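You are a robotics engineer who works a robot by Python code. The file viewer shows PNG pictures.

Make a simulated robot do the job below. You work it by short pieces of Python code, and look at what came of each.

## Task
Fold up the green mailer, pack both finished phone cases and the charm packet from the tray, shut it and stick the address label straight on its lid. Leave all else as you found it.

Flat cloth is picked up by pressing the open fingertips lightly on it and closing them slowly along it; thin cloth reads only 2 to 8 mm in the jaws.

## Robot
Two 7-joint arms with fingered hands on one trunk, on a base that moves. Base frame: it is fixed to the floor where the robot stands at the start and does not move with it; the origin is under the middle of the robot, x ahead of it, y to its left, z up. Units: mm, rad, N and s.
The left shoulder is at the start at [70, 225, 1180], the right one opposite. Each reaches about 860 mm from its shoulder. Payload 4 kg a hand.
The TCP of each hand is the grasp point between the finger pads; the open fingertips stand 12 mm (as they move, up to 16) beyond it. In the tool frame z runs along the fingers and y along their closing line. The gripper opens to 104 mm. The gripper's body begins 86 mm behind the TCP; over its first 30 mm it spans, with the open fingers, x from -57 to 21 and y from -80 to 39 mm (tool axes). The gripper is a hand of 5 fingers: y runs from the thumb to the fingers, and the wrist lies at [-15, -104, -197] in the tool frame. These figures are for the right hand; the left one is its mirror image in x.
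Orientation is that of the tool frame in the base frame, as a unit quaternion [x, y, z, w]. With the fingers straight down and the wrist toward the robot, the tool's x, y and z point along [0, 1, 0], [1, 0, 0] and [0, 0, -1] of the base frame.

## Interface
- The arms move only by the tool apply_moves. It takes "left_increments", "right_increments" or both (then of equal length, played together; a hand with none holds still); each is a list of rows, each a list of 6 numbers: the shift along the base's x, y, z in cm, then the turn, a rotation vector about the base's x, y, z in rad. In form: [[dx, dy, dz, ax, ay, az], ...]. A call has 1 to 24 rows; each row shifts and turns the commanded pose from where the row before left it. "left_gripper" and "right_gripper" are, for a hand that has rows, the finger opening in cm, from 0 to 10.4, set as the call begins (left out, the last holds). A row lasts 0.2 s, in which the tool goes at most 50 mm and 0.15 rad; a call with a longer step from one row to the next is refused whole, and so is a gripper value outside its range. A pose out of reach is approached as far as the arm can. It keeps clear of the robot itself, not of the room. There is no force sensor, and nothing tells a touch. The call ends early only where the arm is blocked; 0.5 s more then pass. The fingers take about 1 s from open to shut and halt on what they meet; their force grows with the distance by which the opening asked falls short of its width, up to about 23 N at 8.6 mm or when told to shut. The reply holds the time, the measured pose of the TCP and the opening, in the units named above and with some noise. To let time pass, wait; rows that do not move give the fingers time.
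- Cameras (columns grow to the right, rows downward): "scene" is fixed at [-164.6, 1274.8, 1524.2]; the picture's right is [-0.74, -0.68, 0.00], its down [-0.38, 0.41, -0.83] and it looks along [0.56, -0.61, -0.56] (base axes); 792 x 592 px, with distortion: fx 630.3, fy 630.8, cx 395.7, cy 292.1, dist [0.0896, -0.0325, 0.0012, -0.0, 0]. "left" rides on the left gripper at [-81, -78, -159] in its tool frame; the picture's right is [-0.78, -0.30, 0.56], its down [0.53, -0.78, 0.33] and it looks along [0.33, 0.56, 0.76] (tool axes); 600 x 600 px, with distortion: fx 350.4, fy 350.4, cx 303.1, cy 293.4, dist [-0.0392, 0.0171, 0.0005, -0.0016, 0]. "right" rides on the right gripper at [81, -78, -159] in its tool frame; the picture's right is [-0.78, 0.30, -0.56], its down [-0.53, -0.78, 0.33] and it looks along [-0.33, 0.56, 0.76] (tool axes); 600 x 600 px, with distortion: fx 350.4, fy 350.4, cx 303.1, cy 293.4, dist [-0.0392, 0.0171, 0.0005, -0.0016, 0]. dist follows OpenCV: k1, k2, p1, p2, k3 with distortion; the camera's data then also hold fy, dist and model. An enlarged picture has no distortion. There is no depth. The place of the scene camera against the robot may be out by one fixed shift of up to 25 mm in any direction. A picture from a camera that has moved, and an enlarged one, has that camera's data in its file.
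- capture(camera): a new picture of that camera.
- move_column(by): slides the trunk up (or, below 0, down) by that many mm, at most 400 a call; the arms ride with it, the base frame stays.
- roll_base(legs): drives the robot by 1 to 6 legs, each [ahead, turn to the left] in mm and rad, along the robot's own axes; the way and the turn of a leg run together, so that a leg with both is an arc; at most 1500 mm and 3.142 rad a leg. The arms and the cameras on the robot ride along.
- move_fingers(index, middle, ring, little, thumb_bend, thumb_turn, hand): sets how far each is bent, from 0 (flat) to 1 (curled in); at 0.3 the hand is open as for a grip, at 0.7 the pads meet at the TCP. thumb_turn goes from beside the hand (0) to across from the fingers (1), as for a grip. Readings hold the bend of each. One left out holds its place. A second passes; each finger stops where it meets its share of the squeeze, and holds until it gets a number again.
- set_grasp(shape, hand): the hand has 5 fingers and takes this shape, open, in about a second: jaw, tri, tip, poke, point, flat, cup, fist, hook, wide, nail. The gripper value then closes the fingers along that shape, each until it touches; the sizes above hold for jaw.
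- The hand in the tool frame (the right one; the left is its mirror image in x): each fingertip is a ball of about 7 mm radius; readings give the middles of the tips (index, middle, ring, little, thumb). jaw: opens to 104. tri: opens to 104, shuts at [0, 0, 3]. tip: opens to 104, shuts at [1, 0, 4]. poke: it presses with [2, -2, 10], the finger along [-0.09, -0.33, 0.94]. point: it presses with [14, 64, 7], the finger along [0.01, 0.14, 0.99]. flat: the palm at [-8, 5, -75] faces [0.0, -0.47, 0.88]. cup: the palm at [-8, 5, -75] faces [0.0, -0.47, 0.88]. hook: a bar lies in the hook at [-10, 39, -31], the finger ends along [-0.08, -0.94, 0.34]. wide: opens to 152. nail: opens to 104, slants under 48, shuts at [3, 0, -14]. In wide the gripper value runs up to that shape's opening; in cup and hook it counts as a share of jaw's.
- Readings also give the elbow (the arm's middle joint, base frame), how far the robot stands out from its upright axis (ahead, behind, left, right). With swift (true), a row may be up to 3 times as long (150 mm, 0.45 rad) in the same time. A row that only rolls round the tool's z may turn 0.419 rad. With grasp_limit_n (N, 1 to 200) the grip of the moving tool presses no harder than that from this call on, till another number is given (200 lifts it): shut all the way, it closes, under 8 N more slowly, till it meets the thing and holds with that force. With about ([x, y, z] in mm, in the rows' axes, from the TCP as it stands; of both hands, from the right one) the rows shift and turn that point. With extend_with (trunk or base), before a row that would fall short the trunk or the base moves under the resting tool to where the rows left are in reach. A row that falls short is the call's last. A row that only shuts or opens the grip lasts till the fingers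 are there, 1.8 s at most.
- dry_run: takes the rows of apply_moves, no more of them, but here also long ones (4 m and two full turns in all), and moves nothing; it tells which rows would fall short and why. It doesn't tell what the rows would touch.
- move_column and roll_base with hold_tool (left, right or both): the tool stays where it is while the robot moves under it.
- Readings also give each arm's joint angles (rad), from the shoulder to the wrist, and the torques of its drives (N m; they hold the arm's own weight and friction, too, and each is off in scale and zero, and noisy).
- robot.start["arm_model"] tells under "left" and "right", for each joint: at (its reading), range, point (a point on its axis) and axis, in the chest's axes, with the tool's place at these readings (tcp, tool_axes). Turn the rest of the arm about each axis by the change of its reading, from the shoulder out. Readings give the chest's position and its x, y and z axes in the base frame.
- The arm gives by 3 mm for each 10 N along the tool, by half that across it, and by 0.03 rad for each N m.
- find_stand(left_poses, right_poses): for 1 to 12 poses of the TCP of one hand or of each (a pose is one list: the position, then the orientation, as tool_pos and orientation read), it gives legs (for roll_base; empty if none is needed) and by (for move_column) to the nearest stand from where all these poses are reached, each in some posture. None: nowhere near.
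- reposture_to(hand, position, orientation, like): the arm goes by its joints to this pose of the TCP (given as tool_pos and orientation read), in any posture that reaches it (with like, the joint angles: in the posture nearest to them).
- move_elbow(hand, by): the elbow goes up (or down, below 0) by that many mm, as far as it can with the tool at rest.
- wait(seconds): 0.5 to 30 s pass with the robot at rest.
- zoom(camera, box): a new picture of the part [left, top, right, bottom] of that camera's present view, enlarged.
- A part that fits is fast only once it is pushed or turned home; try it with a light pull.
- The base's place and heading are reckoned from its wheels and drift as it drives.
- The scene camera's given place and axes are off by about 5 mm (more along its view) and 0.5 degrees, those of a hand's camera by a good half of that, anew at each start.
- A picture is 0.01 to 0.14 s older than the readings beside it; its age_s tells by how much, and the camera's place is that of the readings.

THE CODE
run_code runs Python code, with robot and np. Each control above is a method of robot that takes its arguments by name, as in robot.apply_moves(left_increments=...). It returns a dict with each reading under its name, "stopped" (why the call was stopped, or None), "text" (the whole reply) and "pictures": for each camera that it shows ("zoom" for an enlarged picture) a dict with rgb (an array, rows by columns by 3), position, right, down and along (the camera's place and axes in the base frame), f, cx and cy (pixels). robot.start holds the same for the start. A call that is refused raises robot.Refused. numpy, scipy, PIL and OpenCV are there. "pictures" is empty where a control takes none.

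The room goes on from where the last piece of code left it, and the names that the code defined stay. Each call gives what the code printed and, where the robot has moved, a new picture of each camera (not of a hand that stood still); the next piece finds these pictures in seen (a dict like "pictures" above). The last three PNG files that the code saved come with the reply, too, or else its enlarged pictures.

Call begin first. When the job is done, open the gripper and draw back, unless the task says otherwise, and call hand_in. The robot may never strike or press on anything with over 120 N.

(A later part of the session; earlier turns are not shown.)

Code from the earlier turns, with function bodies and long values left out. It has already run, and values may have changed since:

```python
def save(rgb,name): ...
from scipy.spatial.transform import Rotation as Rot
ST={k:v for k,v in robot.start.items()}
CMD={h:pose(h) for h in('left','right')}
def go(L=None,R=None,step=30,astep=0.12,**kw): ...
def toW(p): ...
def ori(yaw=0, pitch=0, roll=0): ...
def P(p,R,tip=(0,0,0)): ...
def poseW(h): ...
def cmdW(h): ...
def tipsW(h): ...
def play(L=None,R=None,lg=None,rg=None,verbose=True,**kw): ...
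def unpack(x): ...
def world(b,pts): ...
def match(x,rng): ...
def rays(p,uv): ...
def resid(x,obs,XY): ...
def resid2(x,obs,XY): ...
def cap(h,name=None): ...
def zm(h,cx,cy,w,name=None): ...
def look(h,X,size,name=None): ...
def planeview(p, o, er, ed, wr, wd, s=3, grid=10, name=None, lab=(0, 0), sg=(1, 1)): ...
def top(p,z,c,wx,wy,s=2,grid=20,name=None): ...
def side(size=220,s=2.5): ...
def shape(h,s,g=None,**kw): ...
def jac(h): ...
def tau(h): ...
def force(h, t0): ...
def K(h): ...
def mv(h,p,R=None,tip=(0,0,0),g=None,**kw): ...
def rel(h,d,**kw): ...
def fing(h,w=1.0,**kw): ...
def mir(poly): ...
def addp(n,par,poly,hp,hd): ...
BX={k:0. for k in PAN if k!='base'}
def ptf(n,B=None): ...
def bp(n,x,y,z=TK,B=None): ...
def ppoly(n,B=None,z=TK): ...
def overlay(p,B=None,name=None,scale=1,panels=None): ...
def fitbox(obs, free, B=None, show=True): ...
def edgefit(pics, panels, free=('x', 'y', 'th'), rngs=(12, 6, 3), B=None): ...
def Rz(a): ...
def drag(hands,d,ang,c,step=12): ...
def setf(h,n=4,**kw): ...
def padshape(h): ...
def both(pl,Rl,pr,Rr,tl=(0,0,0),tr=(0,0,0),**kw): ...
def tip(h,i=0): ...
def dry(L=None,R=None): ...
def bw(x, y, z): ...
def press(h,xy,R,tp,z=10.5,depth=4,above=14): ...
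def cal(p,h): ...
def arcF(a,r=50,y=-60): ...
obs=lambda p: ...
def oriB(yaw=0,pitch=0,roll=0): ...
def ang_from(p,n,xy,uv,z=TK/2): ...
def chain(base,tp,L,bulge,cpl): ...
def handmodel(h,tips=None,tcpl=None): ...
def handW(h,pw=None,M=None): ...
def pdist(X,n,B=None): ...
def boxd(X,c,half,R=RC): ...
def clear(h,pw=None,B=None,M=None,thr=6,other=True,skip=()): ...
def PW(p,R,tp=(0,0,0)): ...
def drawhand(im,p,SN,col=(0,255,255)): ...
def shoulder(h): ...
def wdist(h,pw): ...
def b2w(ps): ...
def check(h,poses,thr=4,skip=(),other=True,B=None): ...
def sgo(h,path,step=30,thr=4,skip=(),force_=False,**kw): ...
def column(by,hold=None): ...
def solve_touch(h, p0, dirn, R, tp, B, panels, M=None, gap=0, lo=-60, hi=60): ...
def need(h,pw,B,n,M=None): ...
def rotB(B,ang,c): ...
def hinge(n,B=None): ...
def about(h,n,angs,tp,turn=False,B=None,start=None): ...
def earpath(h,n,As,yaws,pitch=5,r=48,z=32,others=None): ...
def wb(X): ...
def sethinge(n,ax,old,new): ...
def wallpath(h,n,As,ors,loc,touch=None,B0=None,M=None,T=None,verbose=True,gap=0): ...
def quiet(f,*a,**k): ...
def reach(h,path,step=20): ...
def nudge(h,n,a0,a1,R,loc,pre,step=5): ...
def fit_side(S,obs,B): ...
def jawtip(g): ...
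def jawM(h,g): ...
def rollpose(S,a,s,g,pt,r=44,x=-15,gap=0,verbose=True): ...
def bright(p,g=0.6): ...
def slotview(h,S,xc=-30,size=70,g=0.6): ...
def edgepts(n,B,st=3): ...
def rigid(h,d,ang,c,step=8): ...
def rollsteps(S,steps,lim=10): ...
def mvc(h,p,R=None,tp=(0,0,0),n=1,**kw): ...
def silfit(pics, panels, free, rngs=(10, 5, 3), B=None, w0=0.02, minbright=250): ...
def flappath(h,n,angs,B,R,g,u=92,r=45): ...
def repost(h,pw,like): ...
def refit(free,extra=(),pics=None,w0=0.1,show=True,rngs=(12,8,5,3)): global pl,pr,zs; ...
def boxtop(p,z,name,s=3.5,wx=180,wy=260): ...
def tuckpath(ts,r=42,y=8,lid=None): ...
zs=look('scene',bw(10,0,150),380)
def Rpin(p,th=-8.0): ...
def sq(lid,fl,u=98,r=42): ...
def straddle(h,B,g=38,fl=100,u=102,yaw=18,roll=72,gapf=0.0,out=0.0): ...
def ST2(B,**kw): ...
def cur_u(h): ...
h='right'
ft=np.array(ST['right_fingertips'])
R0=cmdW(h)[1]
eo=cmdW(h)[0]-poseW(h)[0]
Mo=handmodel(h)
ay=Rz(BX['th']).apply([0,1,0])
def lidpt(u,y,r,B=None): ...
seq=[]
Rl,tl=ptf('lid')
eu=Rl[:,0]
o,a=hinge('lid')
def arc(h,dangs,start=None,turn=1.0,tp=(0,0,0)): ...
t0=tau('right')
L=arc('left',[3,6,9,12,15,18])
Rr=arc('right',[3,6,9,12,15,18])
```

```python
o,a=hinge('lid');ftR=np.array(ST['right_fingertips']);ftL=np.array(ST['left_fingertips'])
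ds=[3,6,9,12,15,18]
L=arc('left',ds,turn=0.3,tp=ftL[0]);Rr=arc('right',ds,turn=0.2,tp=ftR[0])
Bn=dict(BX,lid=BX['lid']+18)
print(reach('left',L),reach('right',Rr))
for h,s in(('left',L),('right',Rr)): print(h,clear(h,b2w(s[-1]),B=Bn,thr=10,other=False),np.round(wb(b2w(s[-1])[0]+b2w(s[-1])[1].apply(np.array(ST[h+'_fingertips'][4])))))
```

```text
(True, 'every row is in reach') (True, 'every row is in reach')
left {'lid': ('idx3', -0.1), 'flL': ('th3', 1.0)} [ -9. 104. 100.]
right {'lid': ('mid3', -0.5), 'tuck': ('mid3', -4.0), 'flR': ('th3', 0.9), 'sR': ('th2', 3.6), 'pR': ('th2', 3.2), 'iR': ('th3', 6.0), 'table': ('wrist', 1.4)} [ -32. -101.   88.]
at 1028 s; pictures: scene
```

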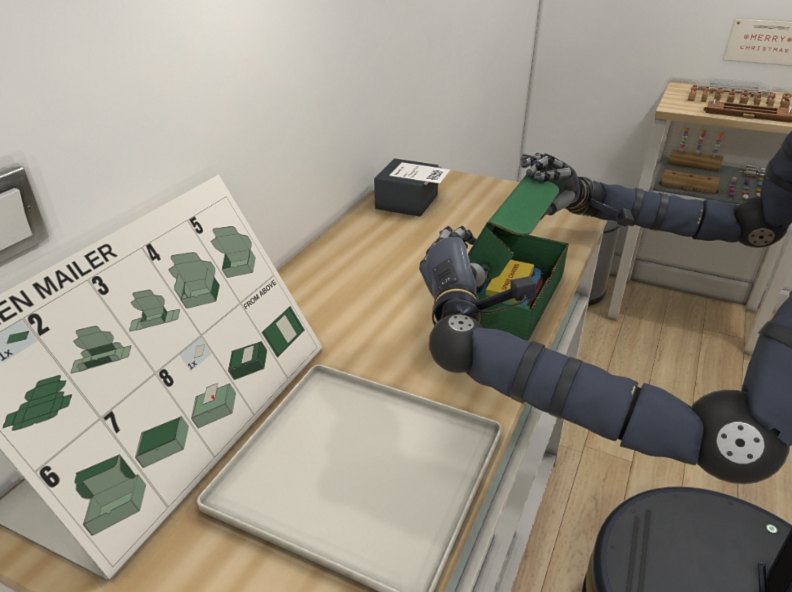

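```python
ex=Rz(BX['th']).apply([1,0,0])
def arc2(h,ds,turn,tp,roll):
    p,R=cmdW(h);x0=p+R.apply(tp);out=[]
    for d in ds:
        Q=Rot.from_rotvec(a*np.radians(d));R2=Rot.from_rotvec(ex*np.radians(roll*d/ds[-1]))*Rot.from_rotvec(a*np.radians(d*turn))*R
        out.append(P(o+Q.apply(x0-o),R2,tp))
    return out
for roll in (-10,-16):
    Rr=arc2('right',ds,0.5,ftR[0],roll);pw=b2w(Rr[-1])
    print(roll,clear('right',pw,B=Bn,thr=70,other=False,skip=('base','efR','ebR','back','front','iR')),np.round(wb(pw[0]+pw[1].apply(ftR[4]))),reach('right',Rr))
go(L=L,R=Rr,step=4,astep=0.04)
BX.update(lid=35.5)
refit(['x','y','th','back','lid','tuck'],w0=0.3,rngs=(15,10,5,3))
print(cur_u('left'),cur_u('right'))
```

```text
-10 {'lid': ('mid3', 0.7), 'tuck': ('mid3', -2.1), 'flR': ('th3', 12.3), 'sR': ('th3', 14.3), 'pR': ('th3', 12.9), 'table': ('wrist', 38.8)} [ -25. -114.   93.] (True, 'every row is in reach')
-16 {'lid': ('mid3', 0.8), 'tuck': ('mid3', -1.8), 'flR': ('mid3', 13.8), 'sR': ('th3', 19.3), 'pR': ('th3', 18.4), 'table': ('wrist', 64.5)} [ -25. -122.   97.] (True, 'every row is in reach')
left at [-46.2 157.2 119.1] err [-1.1  1.  -0.1] deg [-0.2 -0.2  0. ] open 36.6 q [0.29, 0.53, -0.19, 1.41, 2.23, -1.14, -0.95]
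right at [-109.4  -47.9  120.9] err [-1.2  1.   0.2] deg [ 0.4 -0.   0. ] open 72.6 q [0.08, 0.34, -0.18, 1.72, 2.1, -1.06, -1.86]
{'x': -66.3, 'y': 58.2, 'th': -5.9, 'back': 94.8, 'lid': 33.6, 'tuck': 76.9} {'tuck': 37, 'flL': 10, 'flR': 20, 'lid': 36, 'sL': 19, 'sR': 24, 'front': 42, 'base': 36, 'back': 8} rms 0.98
[array([82.5, 87.3, -9. ]), array([ 68.6, 105.7,  38.2])] [array([149.4, -79.7,  21.9]), array([  78.9, -119.5,   55.4])]
at 1031 s; pictures: scene, right, left, a.png, b.png, c.png
```

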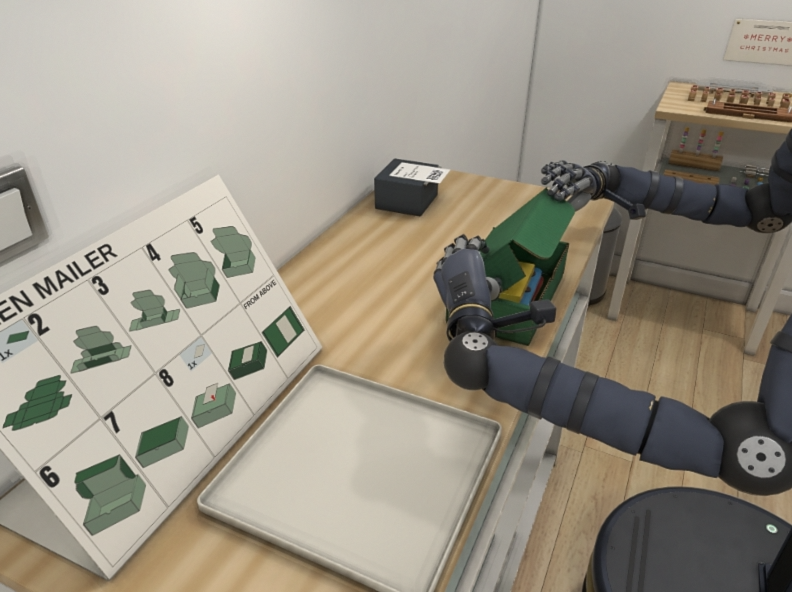

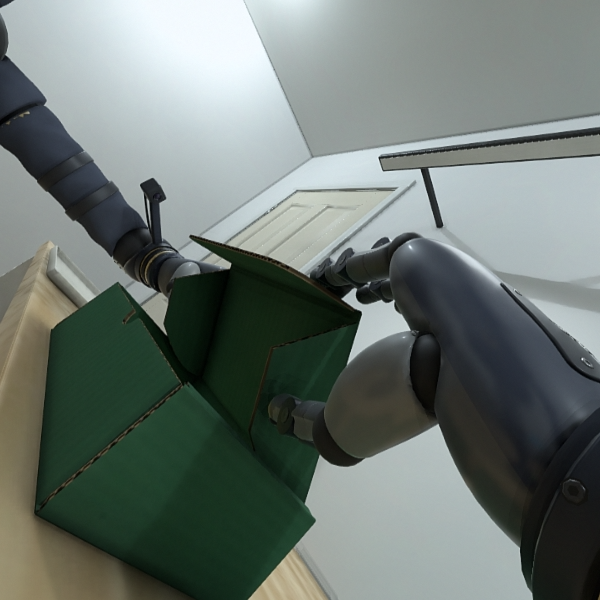

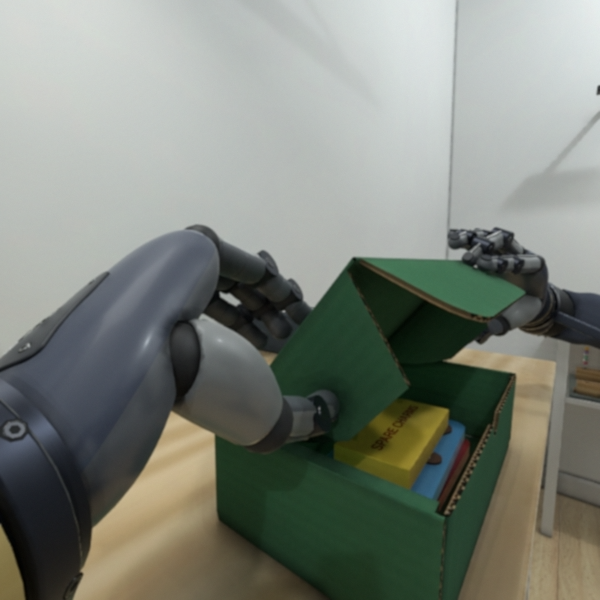

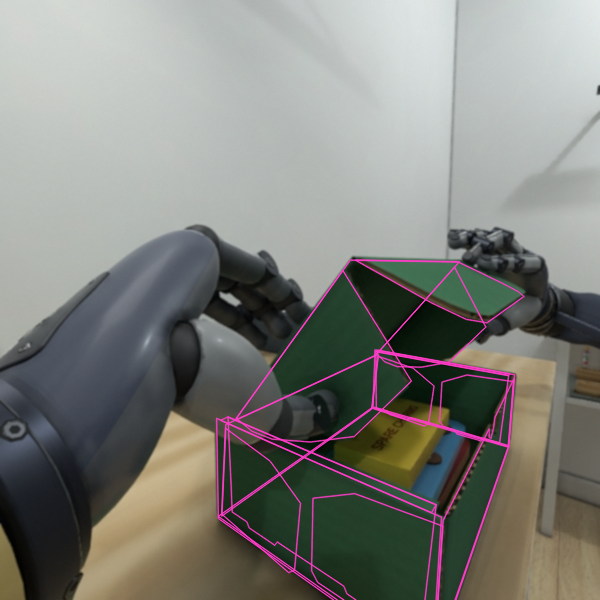

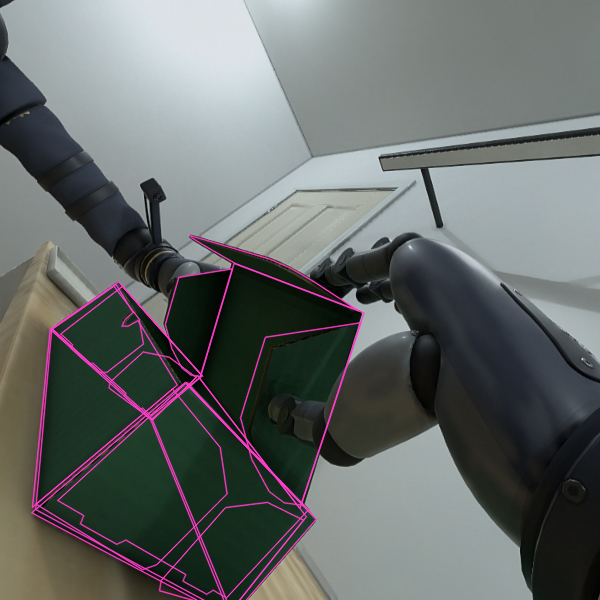

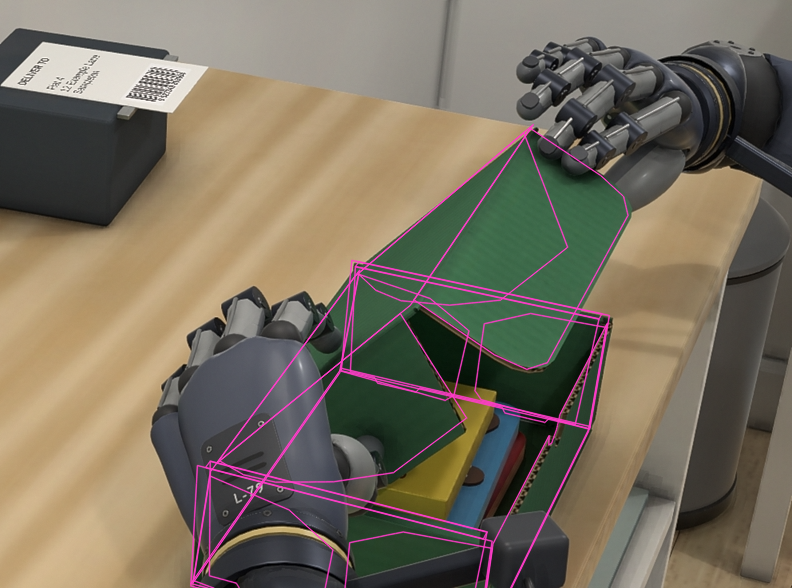

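```python
BX.update(flL=89,flR=89)
ey=Rz(BX['th']).apply([0,1,0]);ex=Rz(BX['th']).apply([1,0,0])
p_,R_=cmdW('left');Rl,tl=ptf('lid')
go(L=[P(p_-Rl[:,2]*4+ey*8,R_),P(p_-Rl[:,2]*6+ey*50+[0,0,10],R_),P(p_+ey*90+[0,0,50],R_)],step=10,verbose=False)
o,a=hinge('lid');ftR=np.array(ST['right_fingertips'])
ds=[4,8,12,16];Bn=dict(BX,lid=BX['lid']+16)
Rr=arc2('right',ds,0.6,ftR[0],-10);pw=b2w(Rr[-1])
print(clear('right',pw,B=Bn,thr=70,other=False,skip=('base','efR','ebR','back','front','iR')),np.round(wb(pw[0]+pw[1].apply(ftR[4]))),reach('right',Rr))
go(R=Rr,step=4,astep=0.04)
BX.update(lid=Bn['lid'])
refit(['x','y','th','back','lid','tuck'],w0=0.3,rngs=(15,10,5,3))
```

```text
{'lid': ('mid3', -1.9), 'tuck': ('mid3', -4.7), 'flR': ('mid3', 14.0), 'sR': ('th3', 11.0), 'pR': ('th3', 12.3), 'table': ('th3', 66.8)} [ -37. -132.   75.] (True, 'every row is in reach')
right at [-125.3  -52.7   96.5] err [-0.5  2.3  0.9] deg [ 0.4 -0.3  0.1] open 70.9 q [0.05, 0.39, -0.19, 1.78, 2.0, -1.1, -1.98]
{'x': -61.9, 'y': 58.6, 'th': -4.3, 'back': 93.0, 'lid': 42.5, 'tuck': 83.2} {'tuck': 33, 'flL': 14, 'flR': 17, 'sL': 21, 'sR': 16, 'base': 47, 'back': 24, 'lid': 36, 'front': 31} rms 0.96
at 1037 s; pictures: scene, right, left, a.png, b.png, c.png
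```

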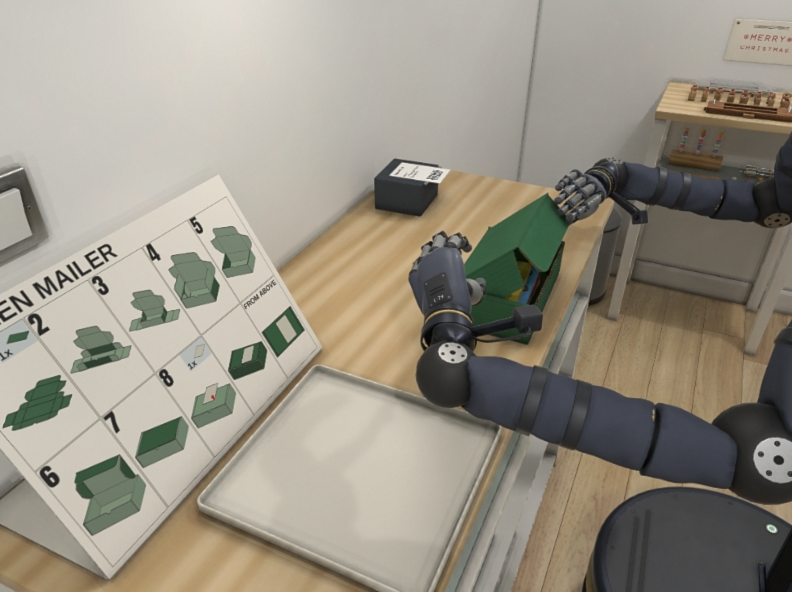

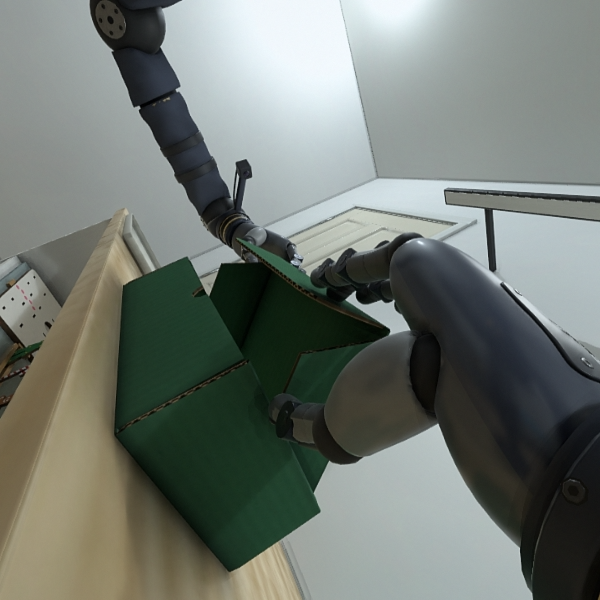

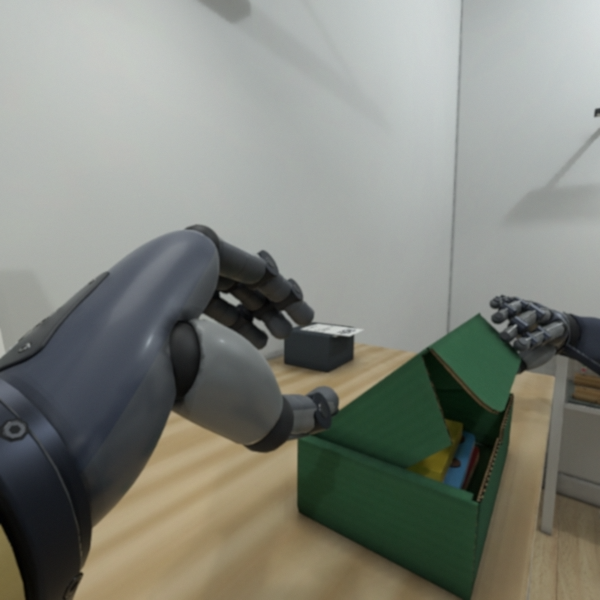

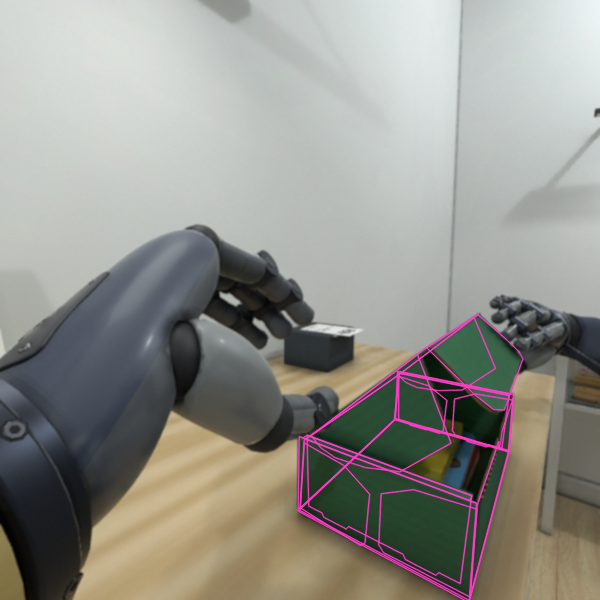

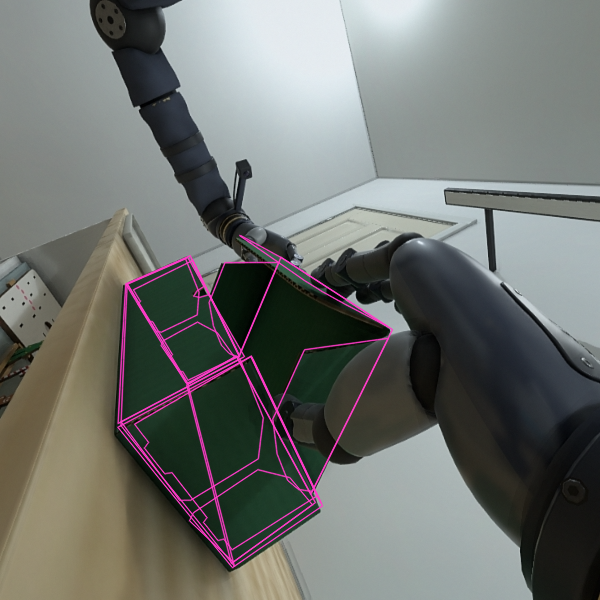

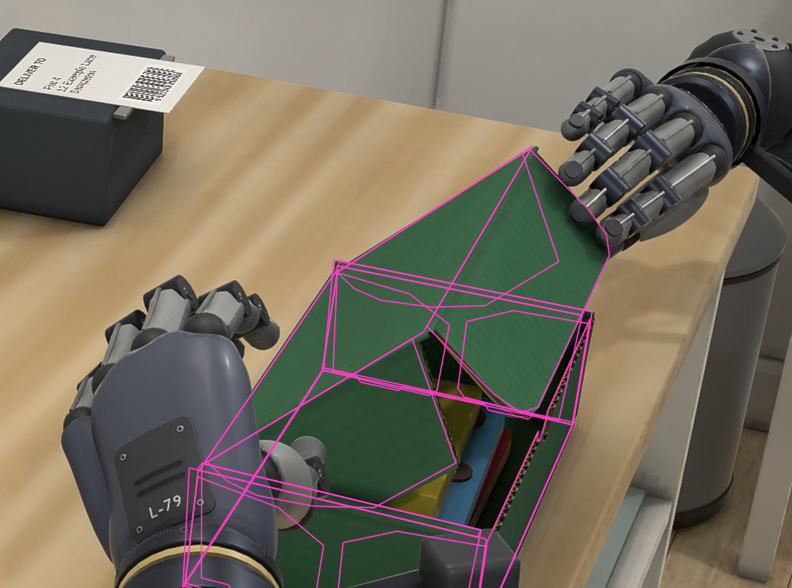

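```python
Rt,tt=ptf('tuck');p_,R_=cmdW('right');ey=Rz(BX['th']).apply([0,1,0])
go(R=[P(p_-Rt[:,2]*25-ey*5,R_),P(p_-Rt[:,2]*45-ey*50+[0,0,30],R_)],step=5,verbose=False)
sgo('right',[P([-150,-150,220],ori(10,45,35))])
sgo('left',[P([-70,270,200],ori(-15,20,-45))])
BX.update(lid=35,tuck=66,back=92)
refit(['x','y','th','back','lid','tuck'],w0=0.2,rngs=(20,14,10,5,3))
```

```text
NOT MOVED right {} of 26 wrist dist 210 372
Traceback (most recent call last):
  File "code172", line 4, in <module>
    sgo('right',[P([-150,-150,220],ori(10,45,35))])
    ~~~^^^^^^^^^^^^^^^^^^^^^^^^^^^^^^^^^^^^^^^^^^^^
  File "code41", line 6, in sgo
    print('NOT MOVED',h,w,'of',len(fine),'wrist dist',d0,d1);raise RuntimeError('check')
                                                             ^^^^^^^^^^^^^^^^^^^^^^^^^^^
RuntimeError: check
at 1041 s; pictures: scene, right
```

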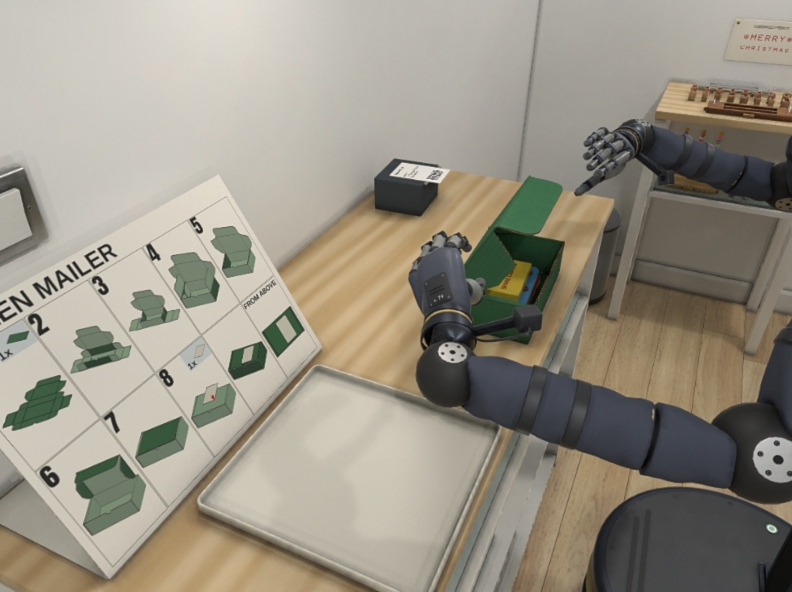

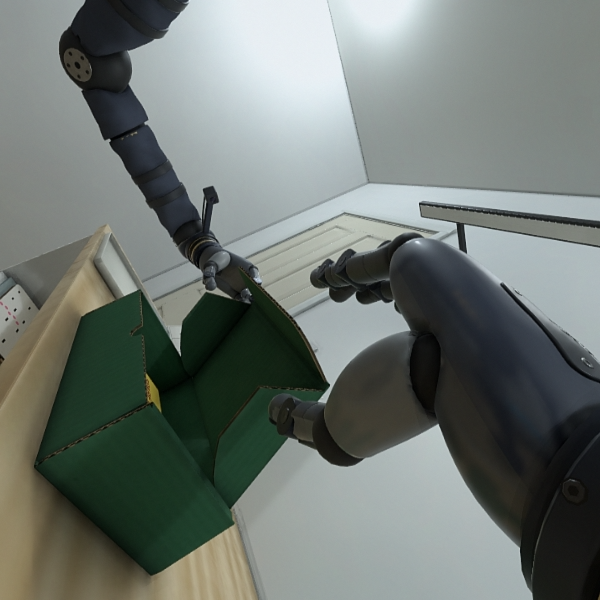

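```python
BX.update(lid=22,tuck=66,back=90,flL=86,flR=86)
refit(['x','y','th','back','lid','tuck'],w0=0.2,rngs=(20,14,10,5,3),show=False)
overlay(zs,name='a.png');look('left',bw(45,104,75),100,'b.png');look('right',bw(45,-104,75),100,'c.png')
```

```text
{'x': -61.4, 'y': 57.9, 'th': -4.4, 'back': 93.6, 'lid': 23.1, 'tuck': 68.9} {'tuck': 60, 'flL': 25, 'flR': 25, 'lid': 34, 'sL': 18, 'sR': 29, 'base': 47, 'back': 19, 'front': 37} rms 1.02
at 1041 s; pictures: a.png, b.png, c.png
```

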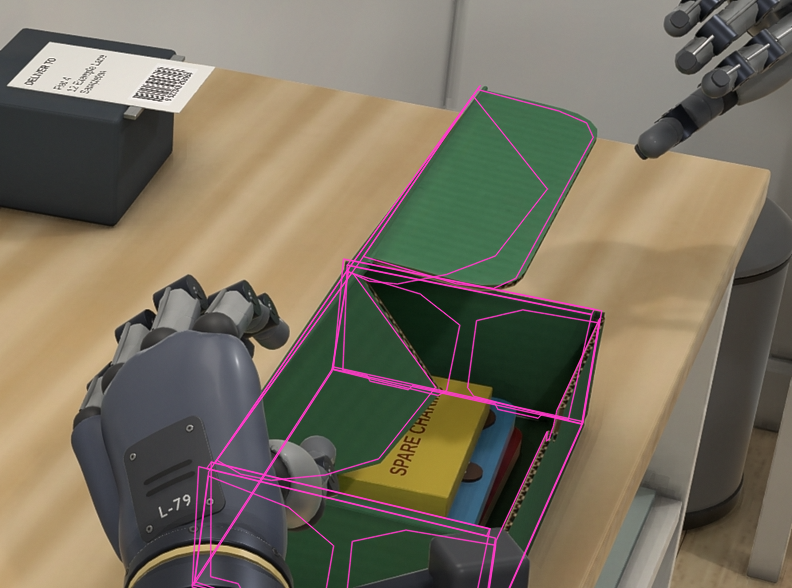

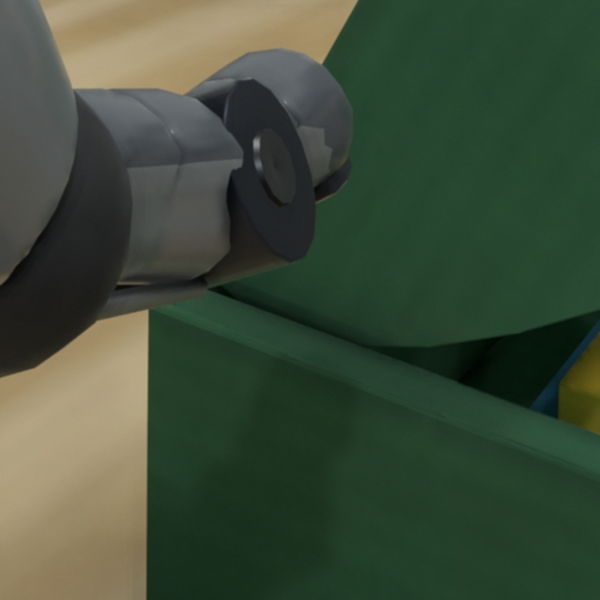

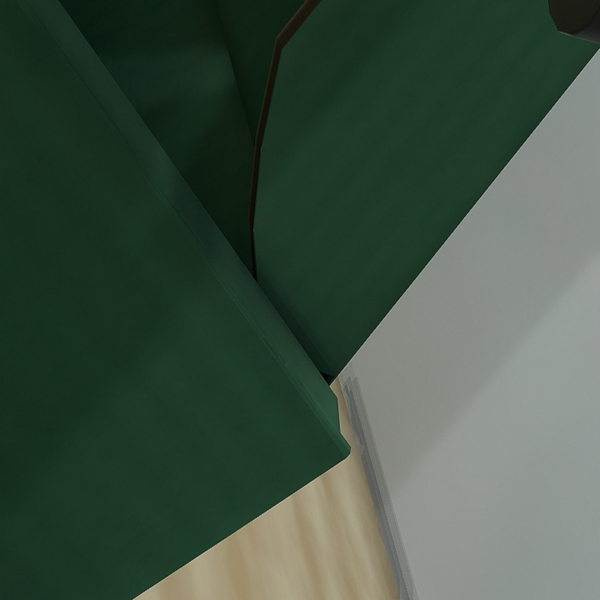

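```python
BX.update(flL=88,flR=88)
def fork(B,t=110,g=35,uf=115,y=-15,gap=0.0,du=0.0):
    # right hand: fingers on the lid top at u=uf, thumb on the tuck folded to t
    b=dict(B,tuck=t);Rl,tl=ptf('lid',b);Rt,tt=ptf('tuck',b);f=g/2+7;L_=2*f+1
    F=Rl@np.array([136.5+uf,y,-7-gap])+tl
    best=None
    for r in np.arange(10,62,0.1):
        T=Rt@np.array([270.5+r,y,-7])+tt;e=abs(np.linalg.norm(F-T)-L_)
        if best is None or e<best[0]: best=(e,r,T)
    _,r,T=best;yv=(F-T)/np.linalg.norm(F-T);xv=Rl[:,1];zv=np.cross(xv,yv)
    R=Rot.from_matrix(np.c_[xv,yv,zv]);p=F-R.apply([0,f,3.8])+Rl[:,0]*du
    return p,R,r
def backstop(x=82,z=56,y=0,tilt=15,g=80):
    R=Rz(BX['th'])*Rot.from_euler('y',tilt,degrees=True)*ori(-86.3,0)
    return PW(bw(x,y,z),R,[-3,0,3.5])
bs=backstop();ML=jawM('left',80)
print('left',clear('left',bs,M=ML,other=False,thr=25),round(wdist('left',bs)))
oth=handW('left',bs,ML);MR=jawM('right',35)
for phi in (27,45,55,63,70):
    B=dict(BX,back=90,lid=phi,tuck=110);p,R,r=fork(B)
    print(phi,np.round(wb(p)),round(r,1),np.round(R.apply([0,0,1]),2),'tip',np.round(wb(bp('tuck',333.3,0,0,B)),1),clear('right',(p,R),B=B,M=MR,other=oth,thr=10),round(wdist('right',(p,R))))
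pre=[P([-40,290,230],ori(-30,10,-30)),P([20,230,220],ori(-70,0,-5)),P(bs[0]+[25,0,100],bs[1]),P(*bs)]
print(reach('left',pre))
```

```text
left {'back': ('th3', 6.6), 'lid': ('th3', 9.0)} 610
27 [  1. -15. 174.] 39.1 [ 0.2 -0.  -1. ] tip [-34.8  -0.  143. ] {'lid': ('mid3', -0.4), 'tuck': ('th3', 0.4)} 398
45 [-29. -15. 147.] 39.1 [ 0.5 -0.  -0.9] tip [-52.7   0.  107. ] {'lid': ('mid3', -0.4), 'tuck': ('th3', 0.4)} 362
55 [-41. -15. 129.] 39.1 [ 0.6 -0.1 -0.8] tip [-57.5  -0.   85.1] {'lid': ('mid3', -0.4), 'tuck': ('th3', 0.4)} 365
63 [-48. -15. 113.] 39.1 [ 0.7 -0.1 -0.7] tip [-58.5  -0.   67.2] {'lid': ('mid3', -0.4), 'tuck': ('th3', 0.4)} 379
70 [-53. -15.  98.] 39.1 [ 0.8 -0.1 -0.6] tip [-57.4  -0.   51.5] {'front': ('th3', 0.6), 'lid': ('mid3', -0.4), 'tuck': ('th3', 0.4)} 399
(True, 'every row is in reach')
at 1041 s; pictures: scene
```

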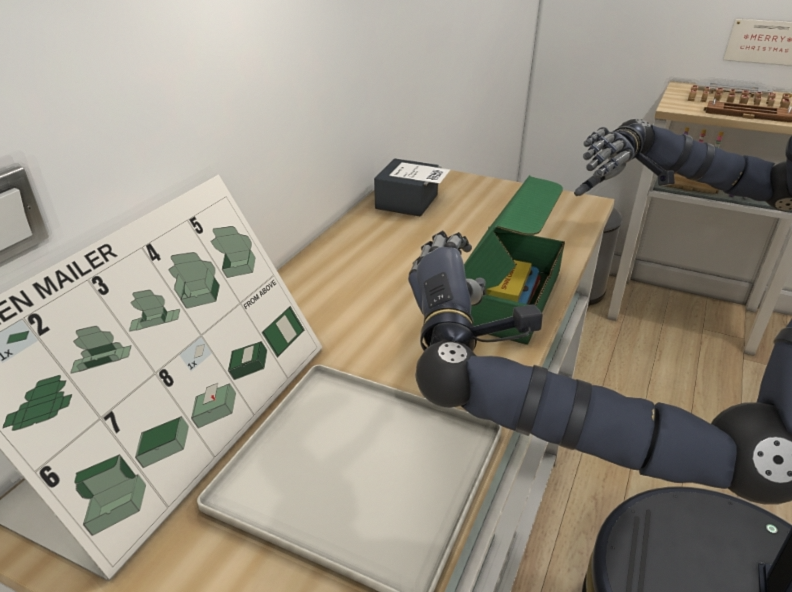

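```python
play(L=[CMD['left']]*3,lg=80,verbose=False)
bs=backstop(x=79.5)
sgo('left',[P([-40,290,230],ori(-30,10,-30)),P([20,230,220],ori(-70,0,-5)),P(bs[0]+[30,0,100],bs[1]),P(bs[0]+[14,0,5],bs[1])])
mv('left',bs[0],bs[1],step=4)
print([np.round(wb(t),1) for t in tipsW('left')[[0,1,4]]])
shape('right','jaw',35,grasp_limit_n=20)
p,R,r=fork(BX,y=-4,t=109,gap=3,du=45)
print(np.round(wb(p)),clear('right',(p,R),thr=12))
sgo('right',[P([-100,-110,250],ori(5,30,25)),P(p+[0,-30,30],R),P(p,R)],step=20)
refit(['x','y','th','back','lid','tuck'],w0=0.2)
```

```text
left at [36.2 53.4 62.6] err [ 0.5  1.8 -1. ] deg [-0.2  0.2  0.2] open 78.8 q [1.16, 0.14, -0.87, 0.64, 1.51, -1.54, -1.09]
left at [21.2 52.9 58. ] err [-0.4  1.2 -0.6] deg [-0.2  0.2  0.2] open 78.8 q [1.11, 0.2, -0.91, 0.78, 1.53, -1.51, -1.02]
[array([ 78.9, -46.2,  55.1]), array([ 95.2, -44. ,  50.9]), array([79. , 49.1, 55.8])]
[-20.  -4. 217.] {}
right at [-80.4  57.1 218.3] err [1.7 1.7 1.6] deg [-0.3 -0.1  0.2] open 33.6 q [1.36, 0.15, -1.33, 1.94, 0.61, -1.89, 1.5]
{'x': -62.0, 'y': 59.5, 'th': -4.0, 'back': 92.7, 'lid': 24.8, 'tuck': 65.8} {'flR': 14, 'lid': 22, 'sR': 10, 'tuck': 41, 'front': 1, 'flL': 4, 'sL': 1, 'back': 12} rms 0.75
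at 1060 s; pictures: scene, right, left, a.png, b.png, c.png
```

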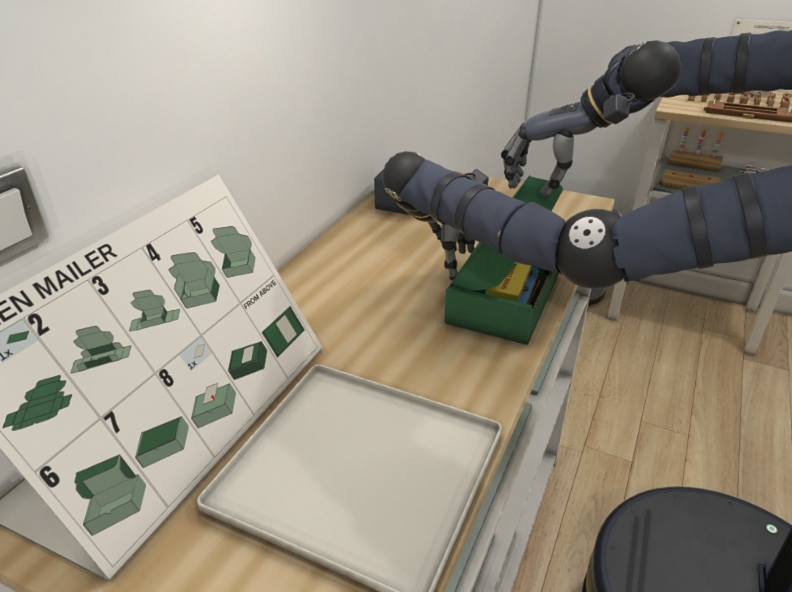

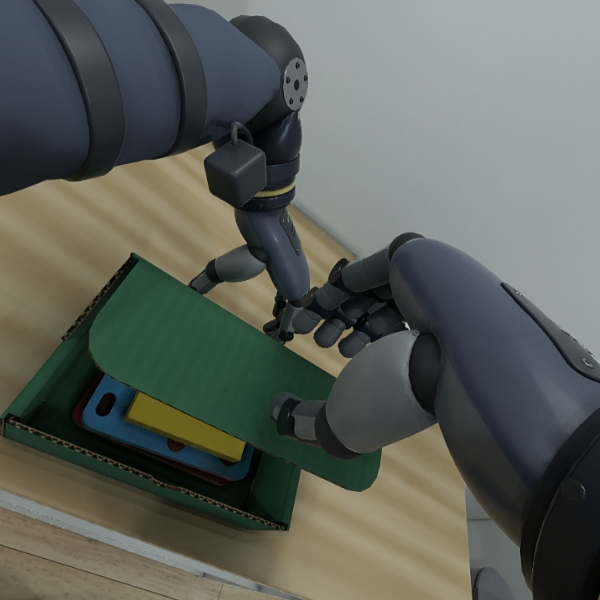

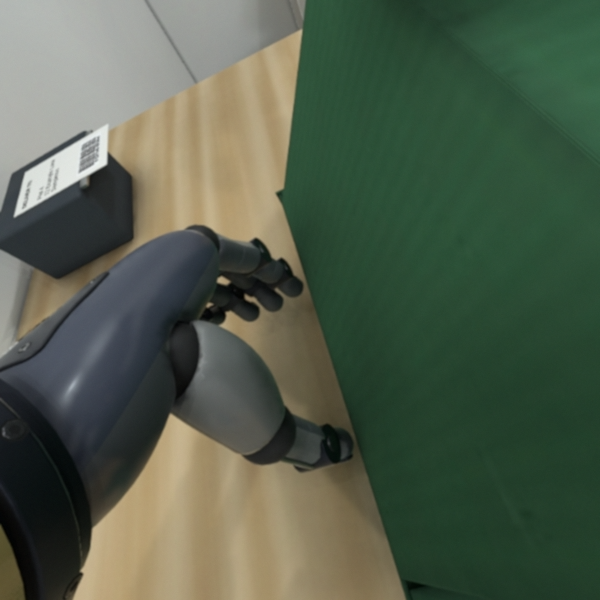

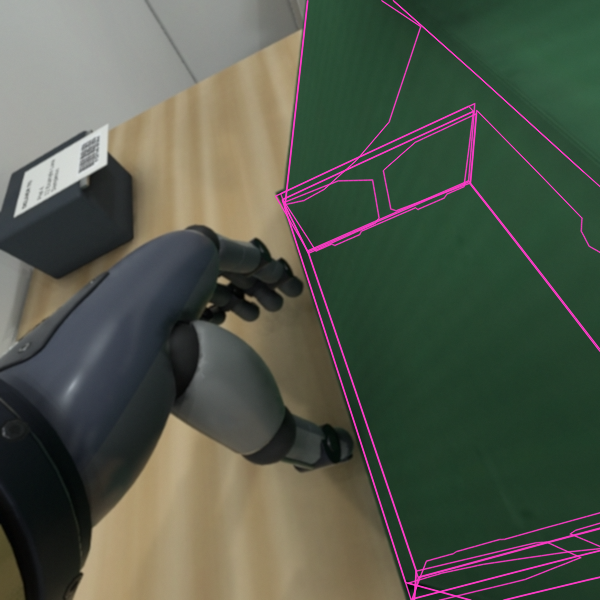

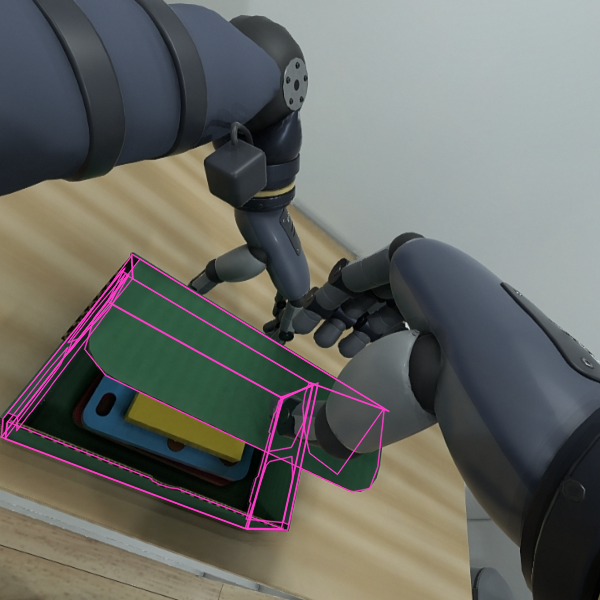

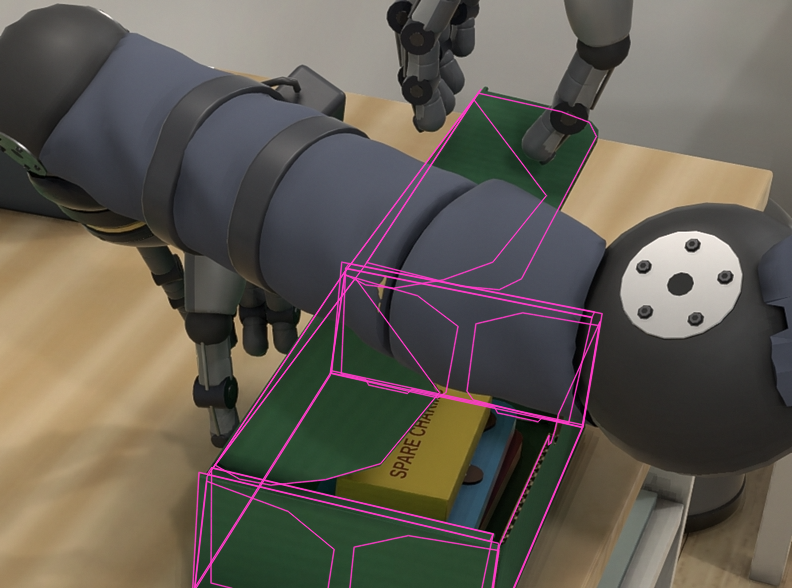

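```python
BX.update(x=-61.6,y=58.6,th=-4.2,back=93,lid=24.3,tuck=67)
def segd(X,a_,b_):
    d=b_-a_;t=np.clip((X-a_)@d/(d@d),0,1);return np.linalg.norm(X-(a_+t[:,None]*d),axis=1)
eL=toW(ST['left_elbow']);pL_,RL_=poseW('left');wL=pL_+RL_.apply([15,-104,-197]);print(eL,wL,toW(ST['right_elbow']))
FP=[fork(BX,y=-4,t=109,gap=3,du=22),fork(BX,y=-4,t=109,gap=2,du=0)]+[fork(dict(BX,back=91,lid=l_-1),y=-4,t=109) for l_ in (30,36,42,48,55,60,65,69)]
for p,R,r in FP[::3]:
    S,N=handW('right',(p,R));d=segd(S[:,:3],eL,wL)-S[:,3]-48;print(N[d.argmin()],round(d.min()))
print(reach('right',[P(p,R) for p,R,r in FP],step=10))
```

```text
[-192.   281.3  249.7] [ 88.8 153.9 245.4] [-199.6 -247.2  316.8]
cam 81
cam 61
cam 81
cam 125
(True, 'every row is in reach')
at 1060 s; pictures: scene
```

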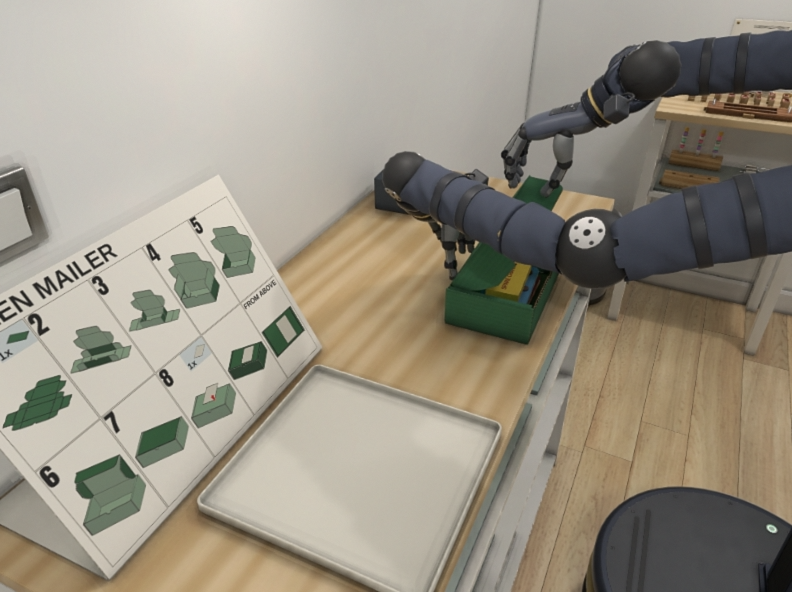

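```python
go(R=[P(p,R) for p,R,r in FP[:5]],step=4,astep=0.05)
BX.update(back=91,lid=41,tuck=107)
refit(['x','y','th','back','lid','tuck'],w0=0.2,rngs=(12,8,5,3))
print(cur_u('right'),np.round(wb(bp('tuck',333.3,0,0)),1))
```

```text
right at [-88.3  57.9 154. ] err [-0.9  1.5  1.4] deg [-0.   0.   0.2] open 34.4 q [1.35, 0.15, -1.71, 2.03, 0.26, -1.84, 1.79]
{'x': -58.7, 'y': 58.8, 'th': -4.0, 'back': 93.0, 'lid': 40.1, 'tuck': 106.0} {'tuck': 16, 'flR': 17, 'lid': 37, 'sR': 11, 'sL': 7, 'front': 3, 'back': 10} rms 0.93
[array([117.6,   3.5,  -8.2]), array([133.6,  -2.6,  37.4])] [-58.6  -0.  113.2]
at 1065 s; pictures: scene, right, a.png, b.png, c.png
```

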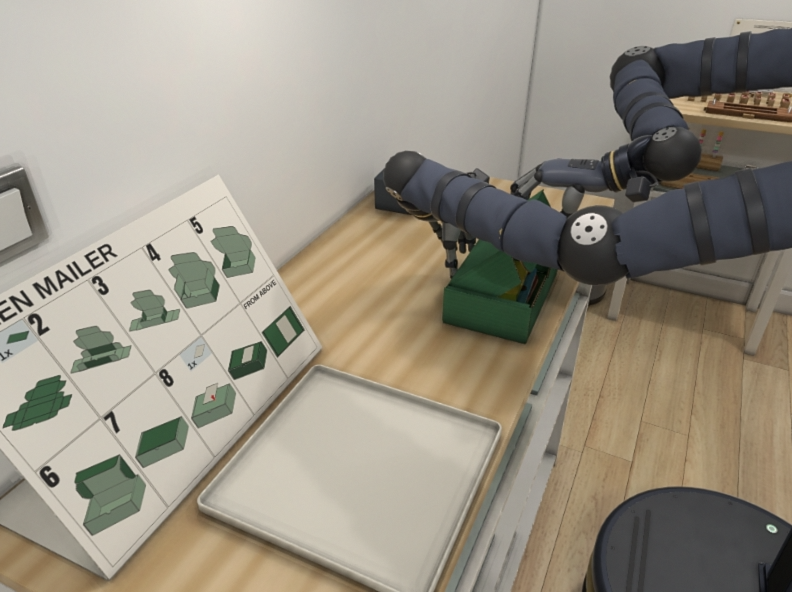

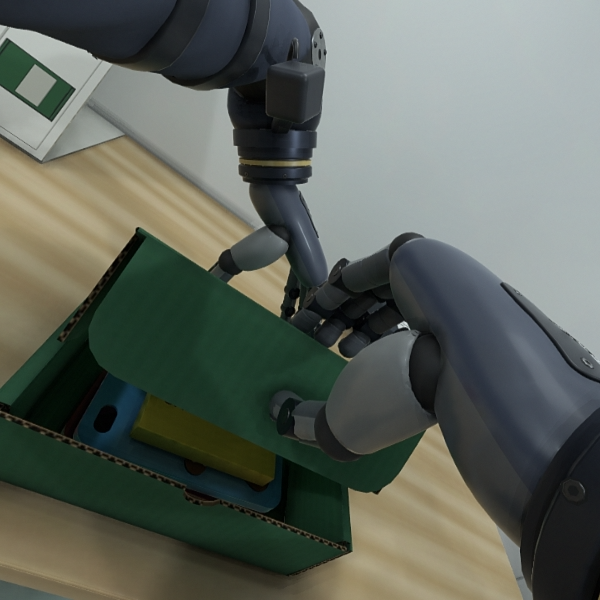

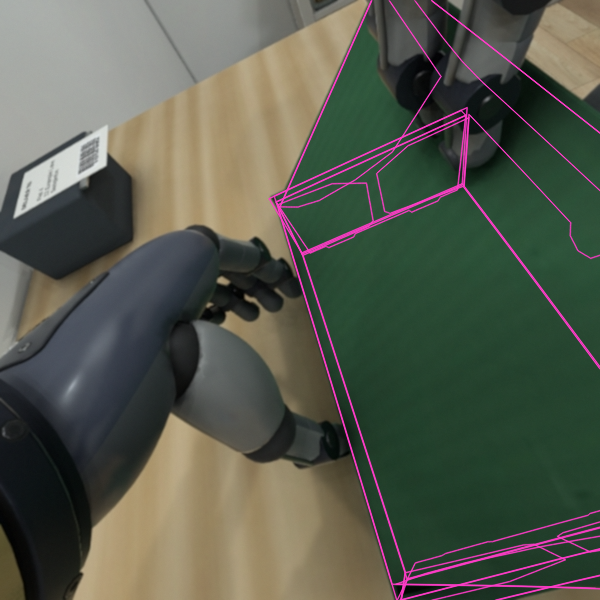

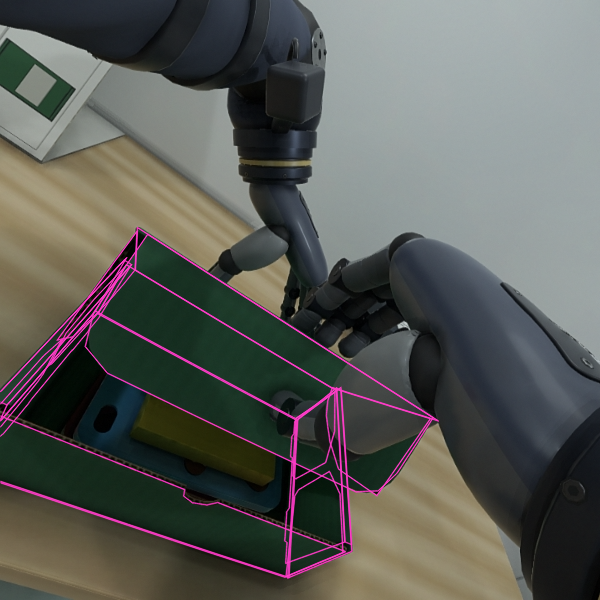

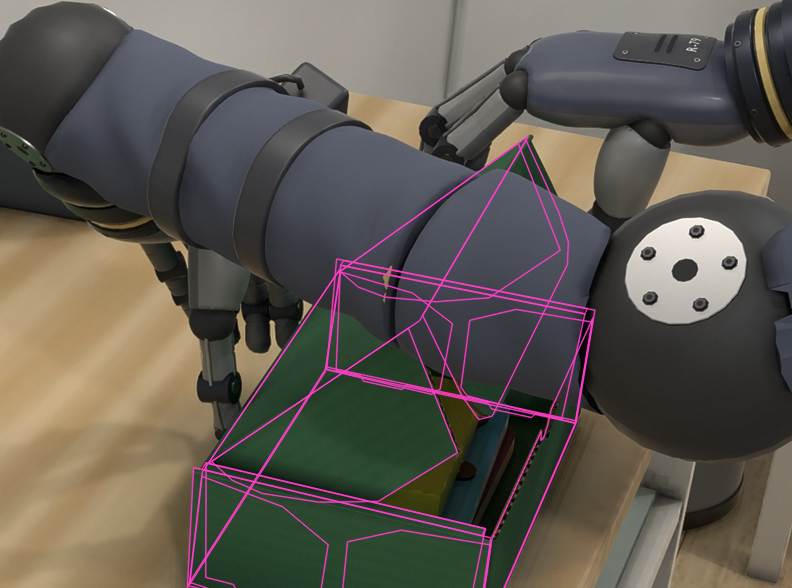

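```python
FP=[fork(dict(BX,back=93,lid=l_-3),y=-3,t=113) for l_ in (47,52,56,59)]
go(R=[P(p,R) for p,R,r in FP],step=4,astep=0.05)
BX.update(lid=56,tuck=110)
refit(['x','y','th','back','lid','tuck'],w0=0.2,rngs=(8,5,3),show=False)
print(cur_u('right'),np.round(wb(bp('tuck',333.3,0,0)),1))
z1=look('right',bw(-62,30,75),200);overlay(z1,name='a.png',panels=['tuck','front','lid']);save(z1['rgb'],'b.png')
overlay(zs,name='c.png',panels=['tuck','front','lid'])
```

```text
right at [-107.4   61.7  120.9] err [-1.2  2.6  1. ] deg [-0.4 -0.   0.4] open 35.4 q [1.2, 0.08, -1.96, 1.99, -0.28, -2.01, 1.85]
{'x': -58.3, 'y': 58.9, 'th': -4.1, 'back': 92.9, 'lid': 54.8, 'tuck': 111.4} {'tuck': 10, 'flL': 1, 'flR': 15, 'lid': 39, 'sR': 11, 'sL': 12, 'front': 4, 'back': 10} rms 0.88
[array([117.1,   5.8,  -4.4]), array([127.7,  -1.2,  43.1])] [-60.    0.   78.7]
at 1067 s; pictures: scene, right, a.png, b.png, c.png
```

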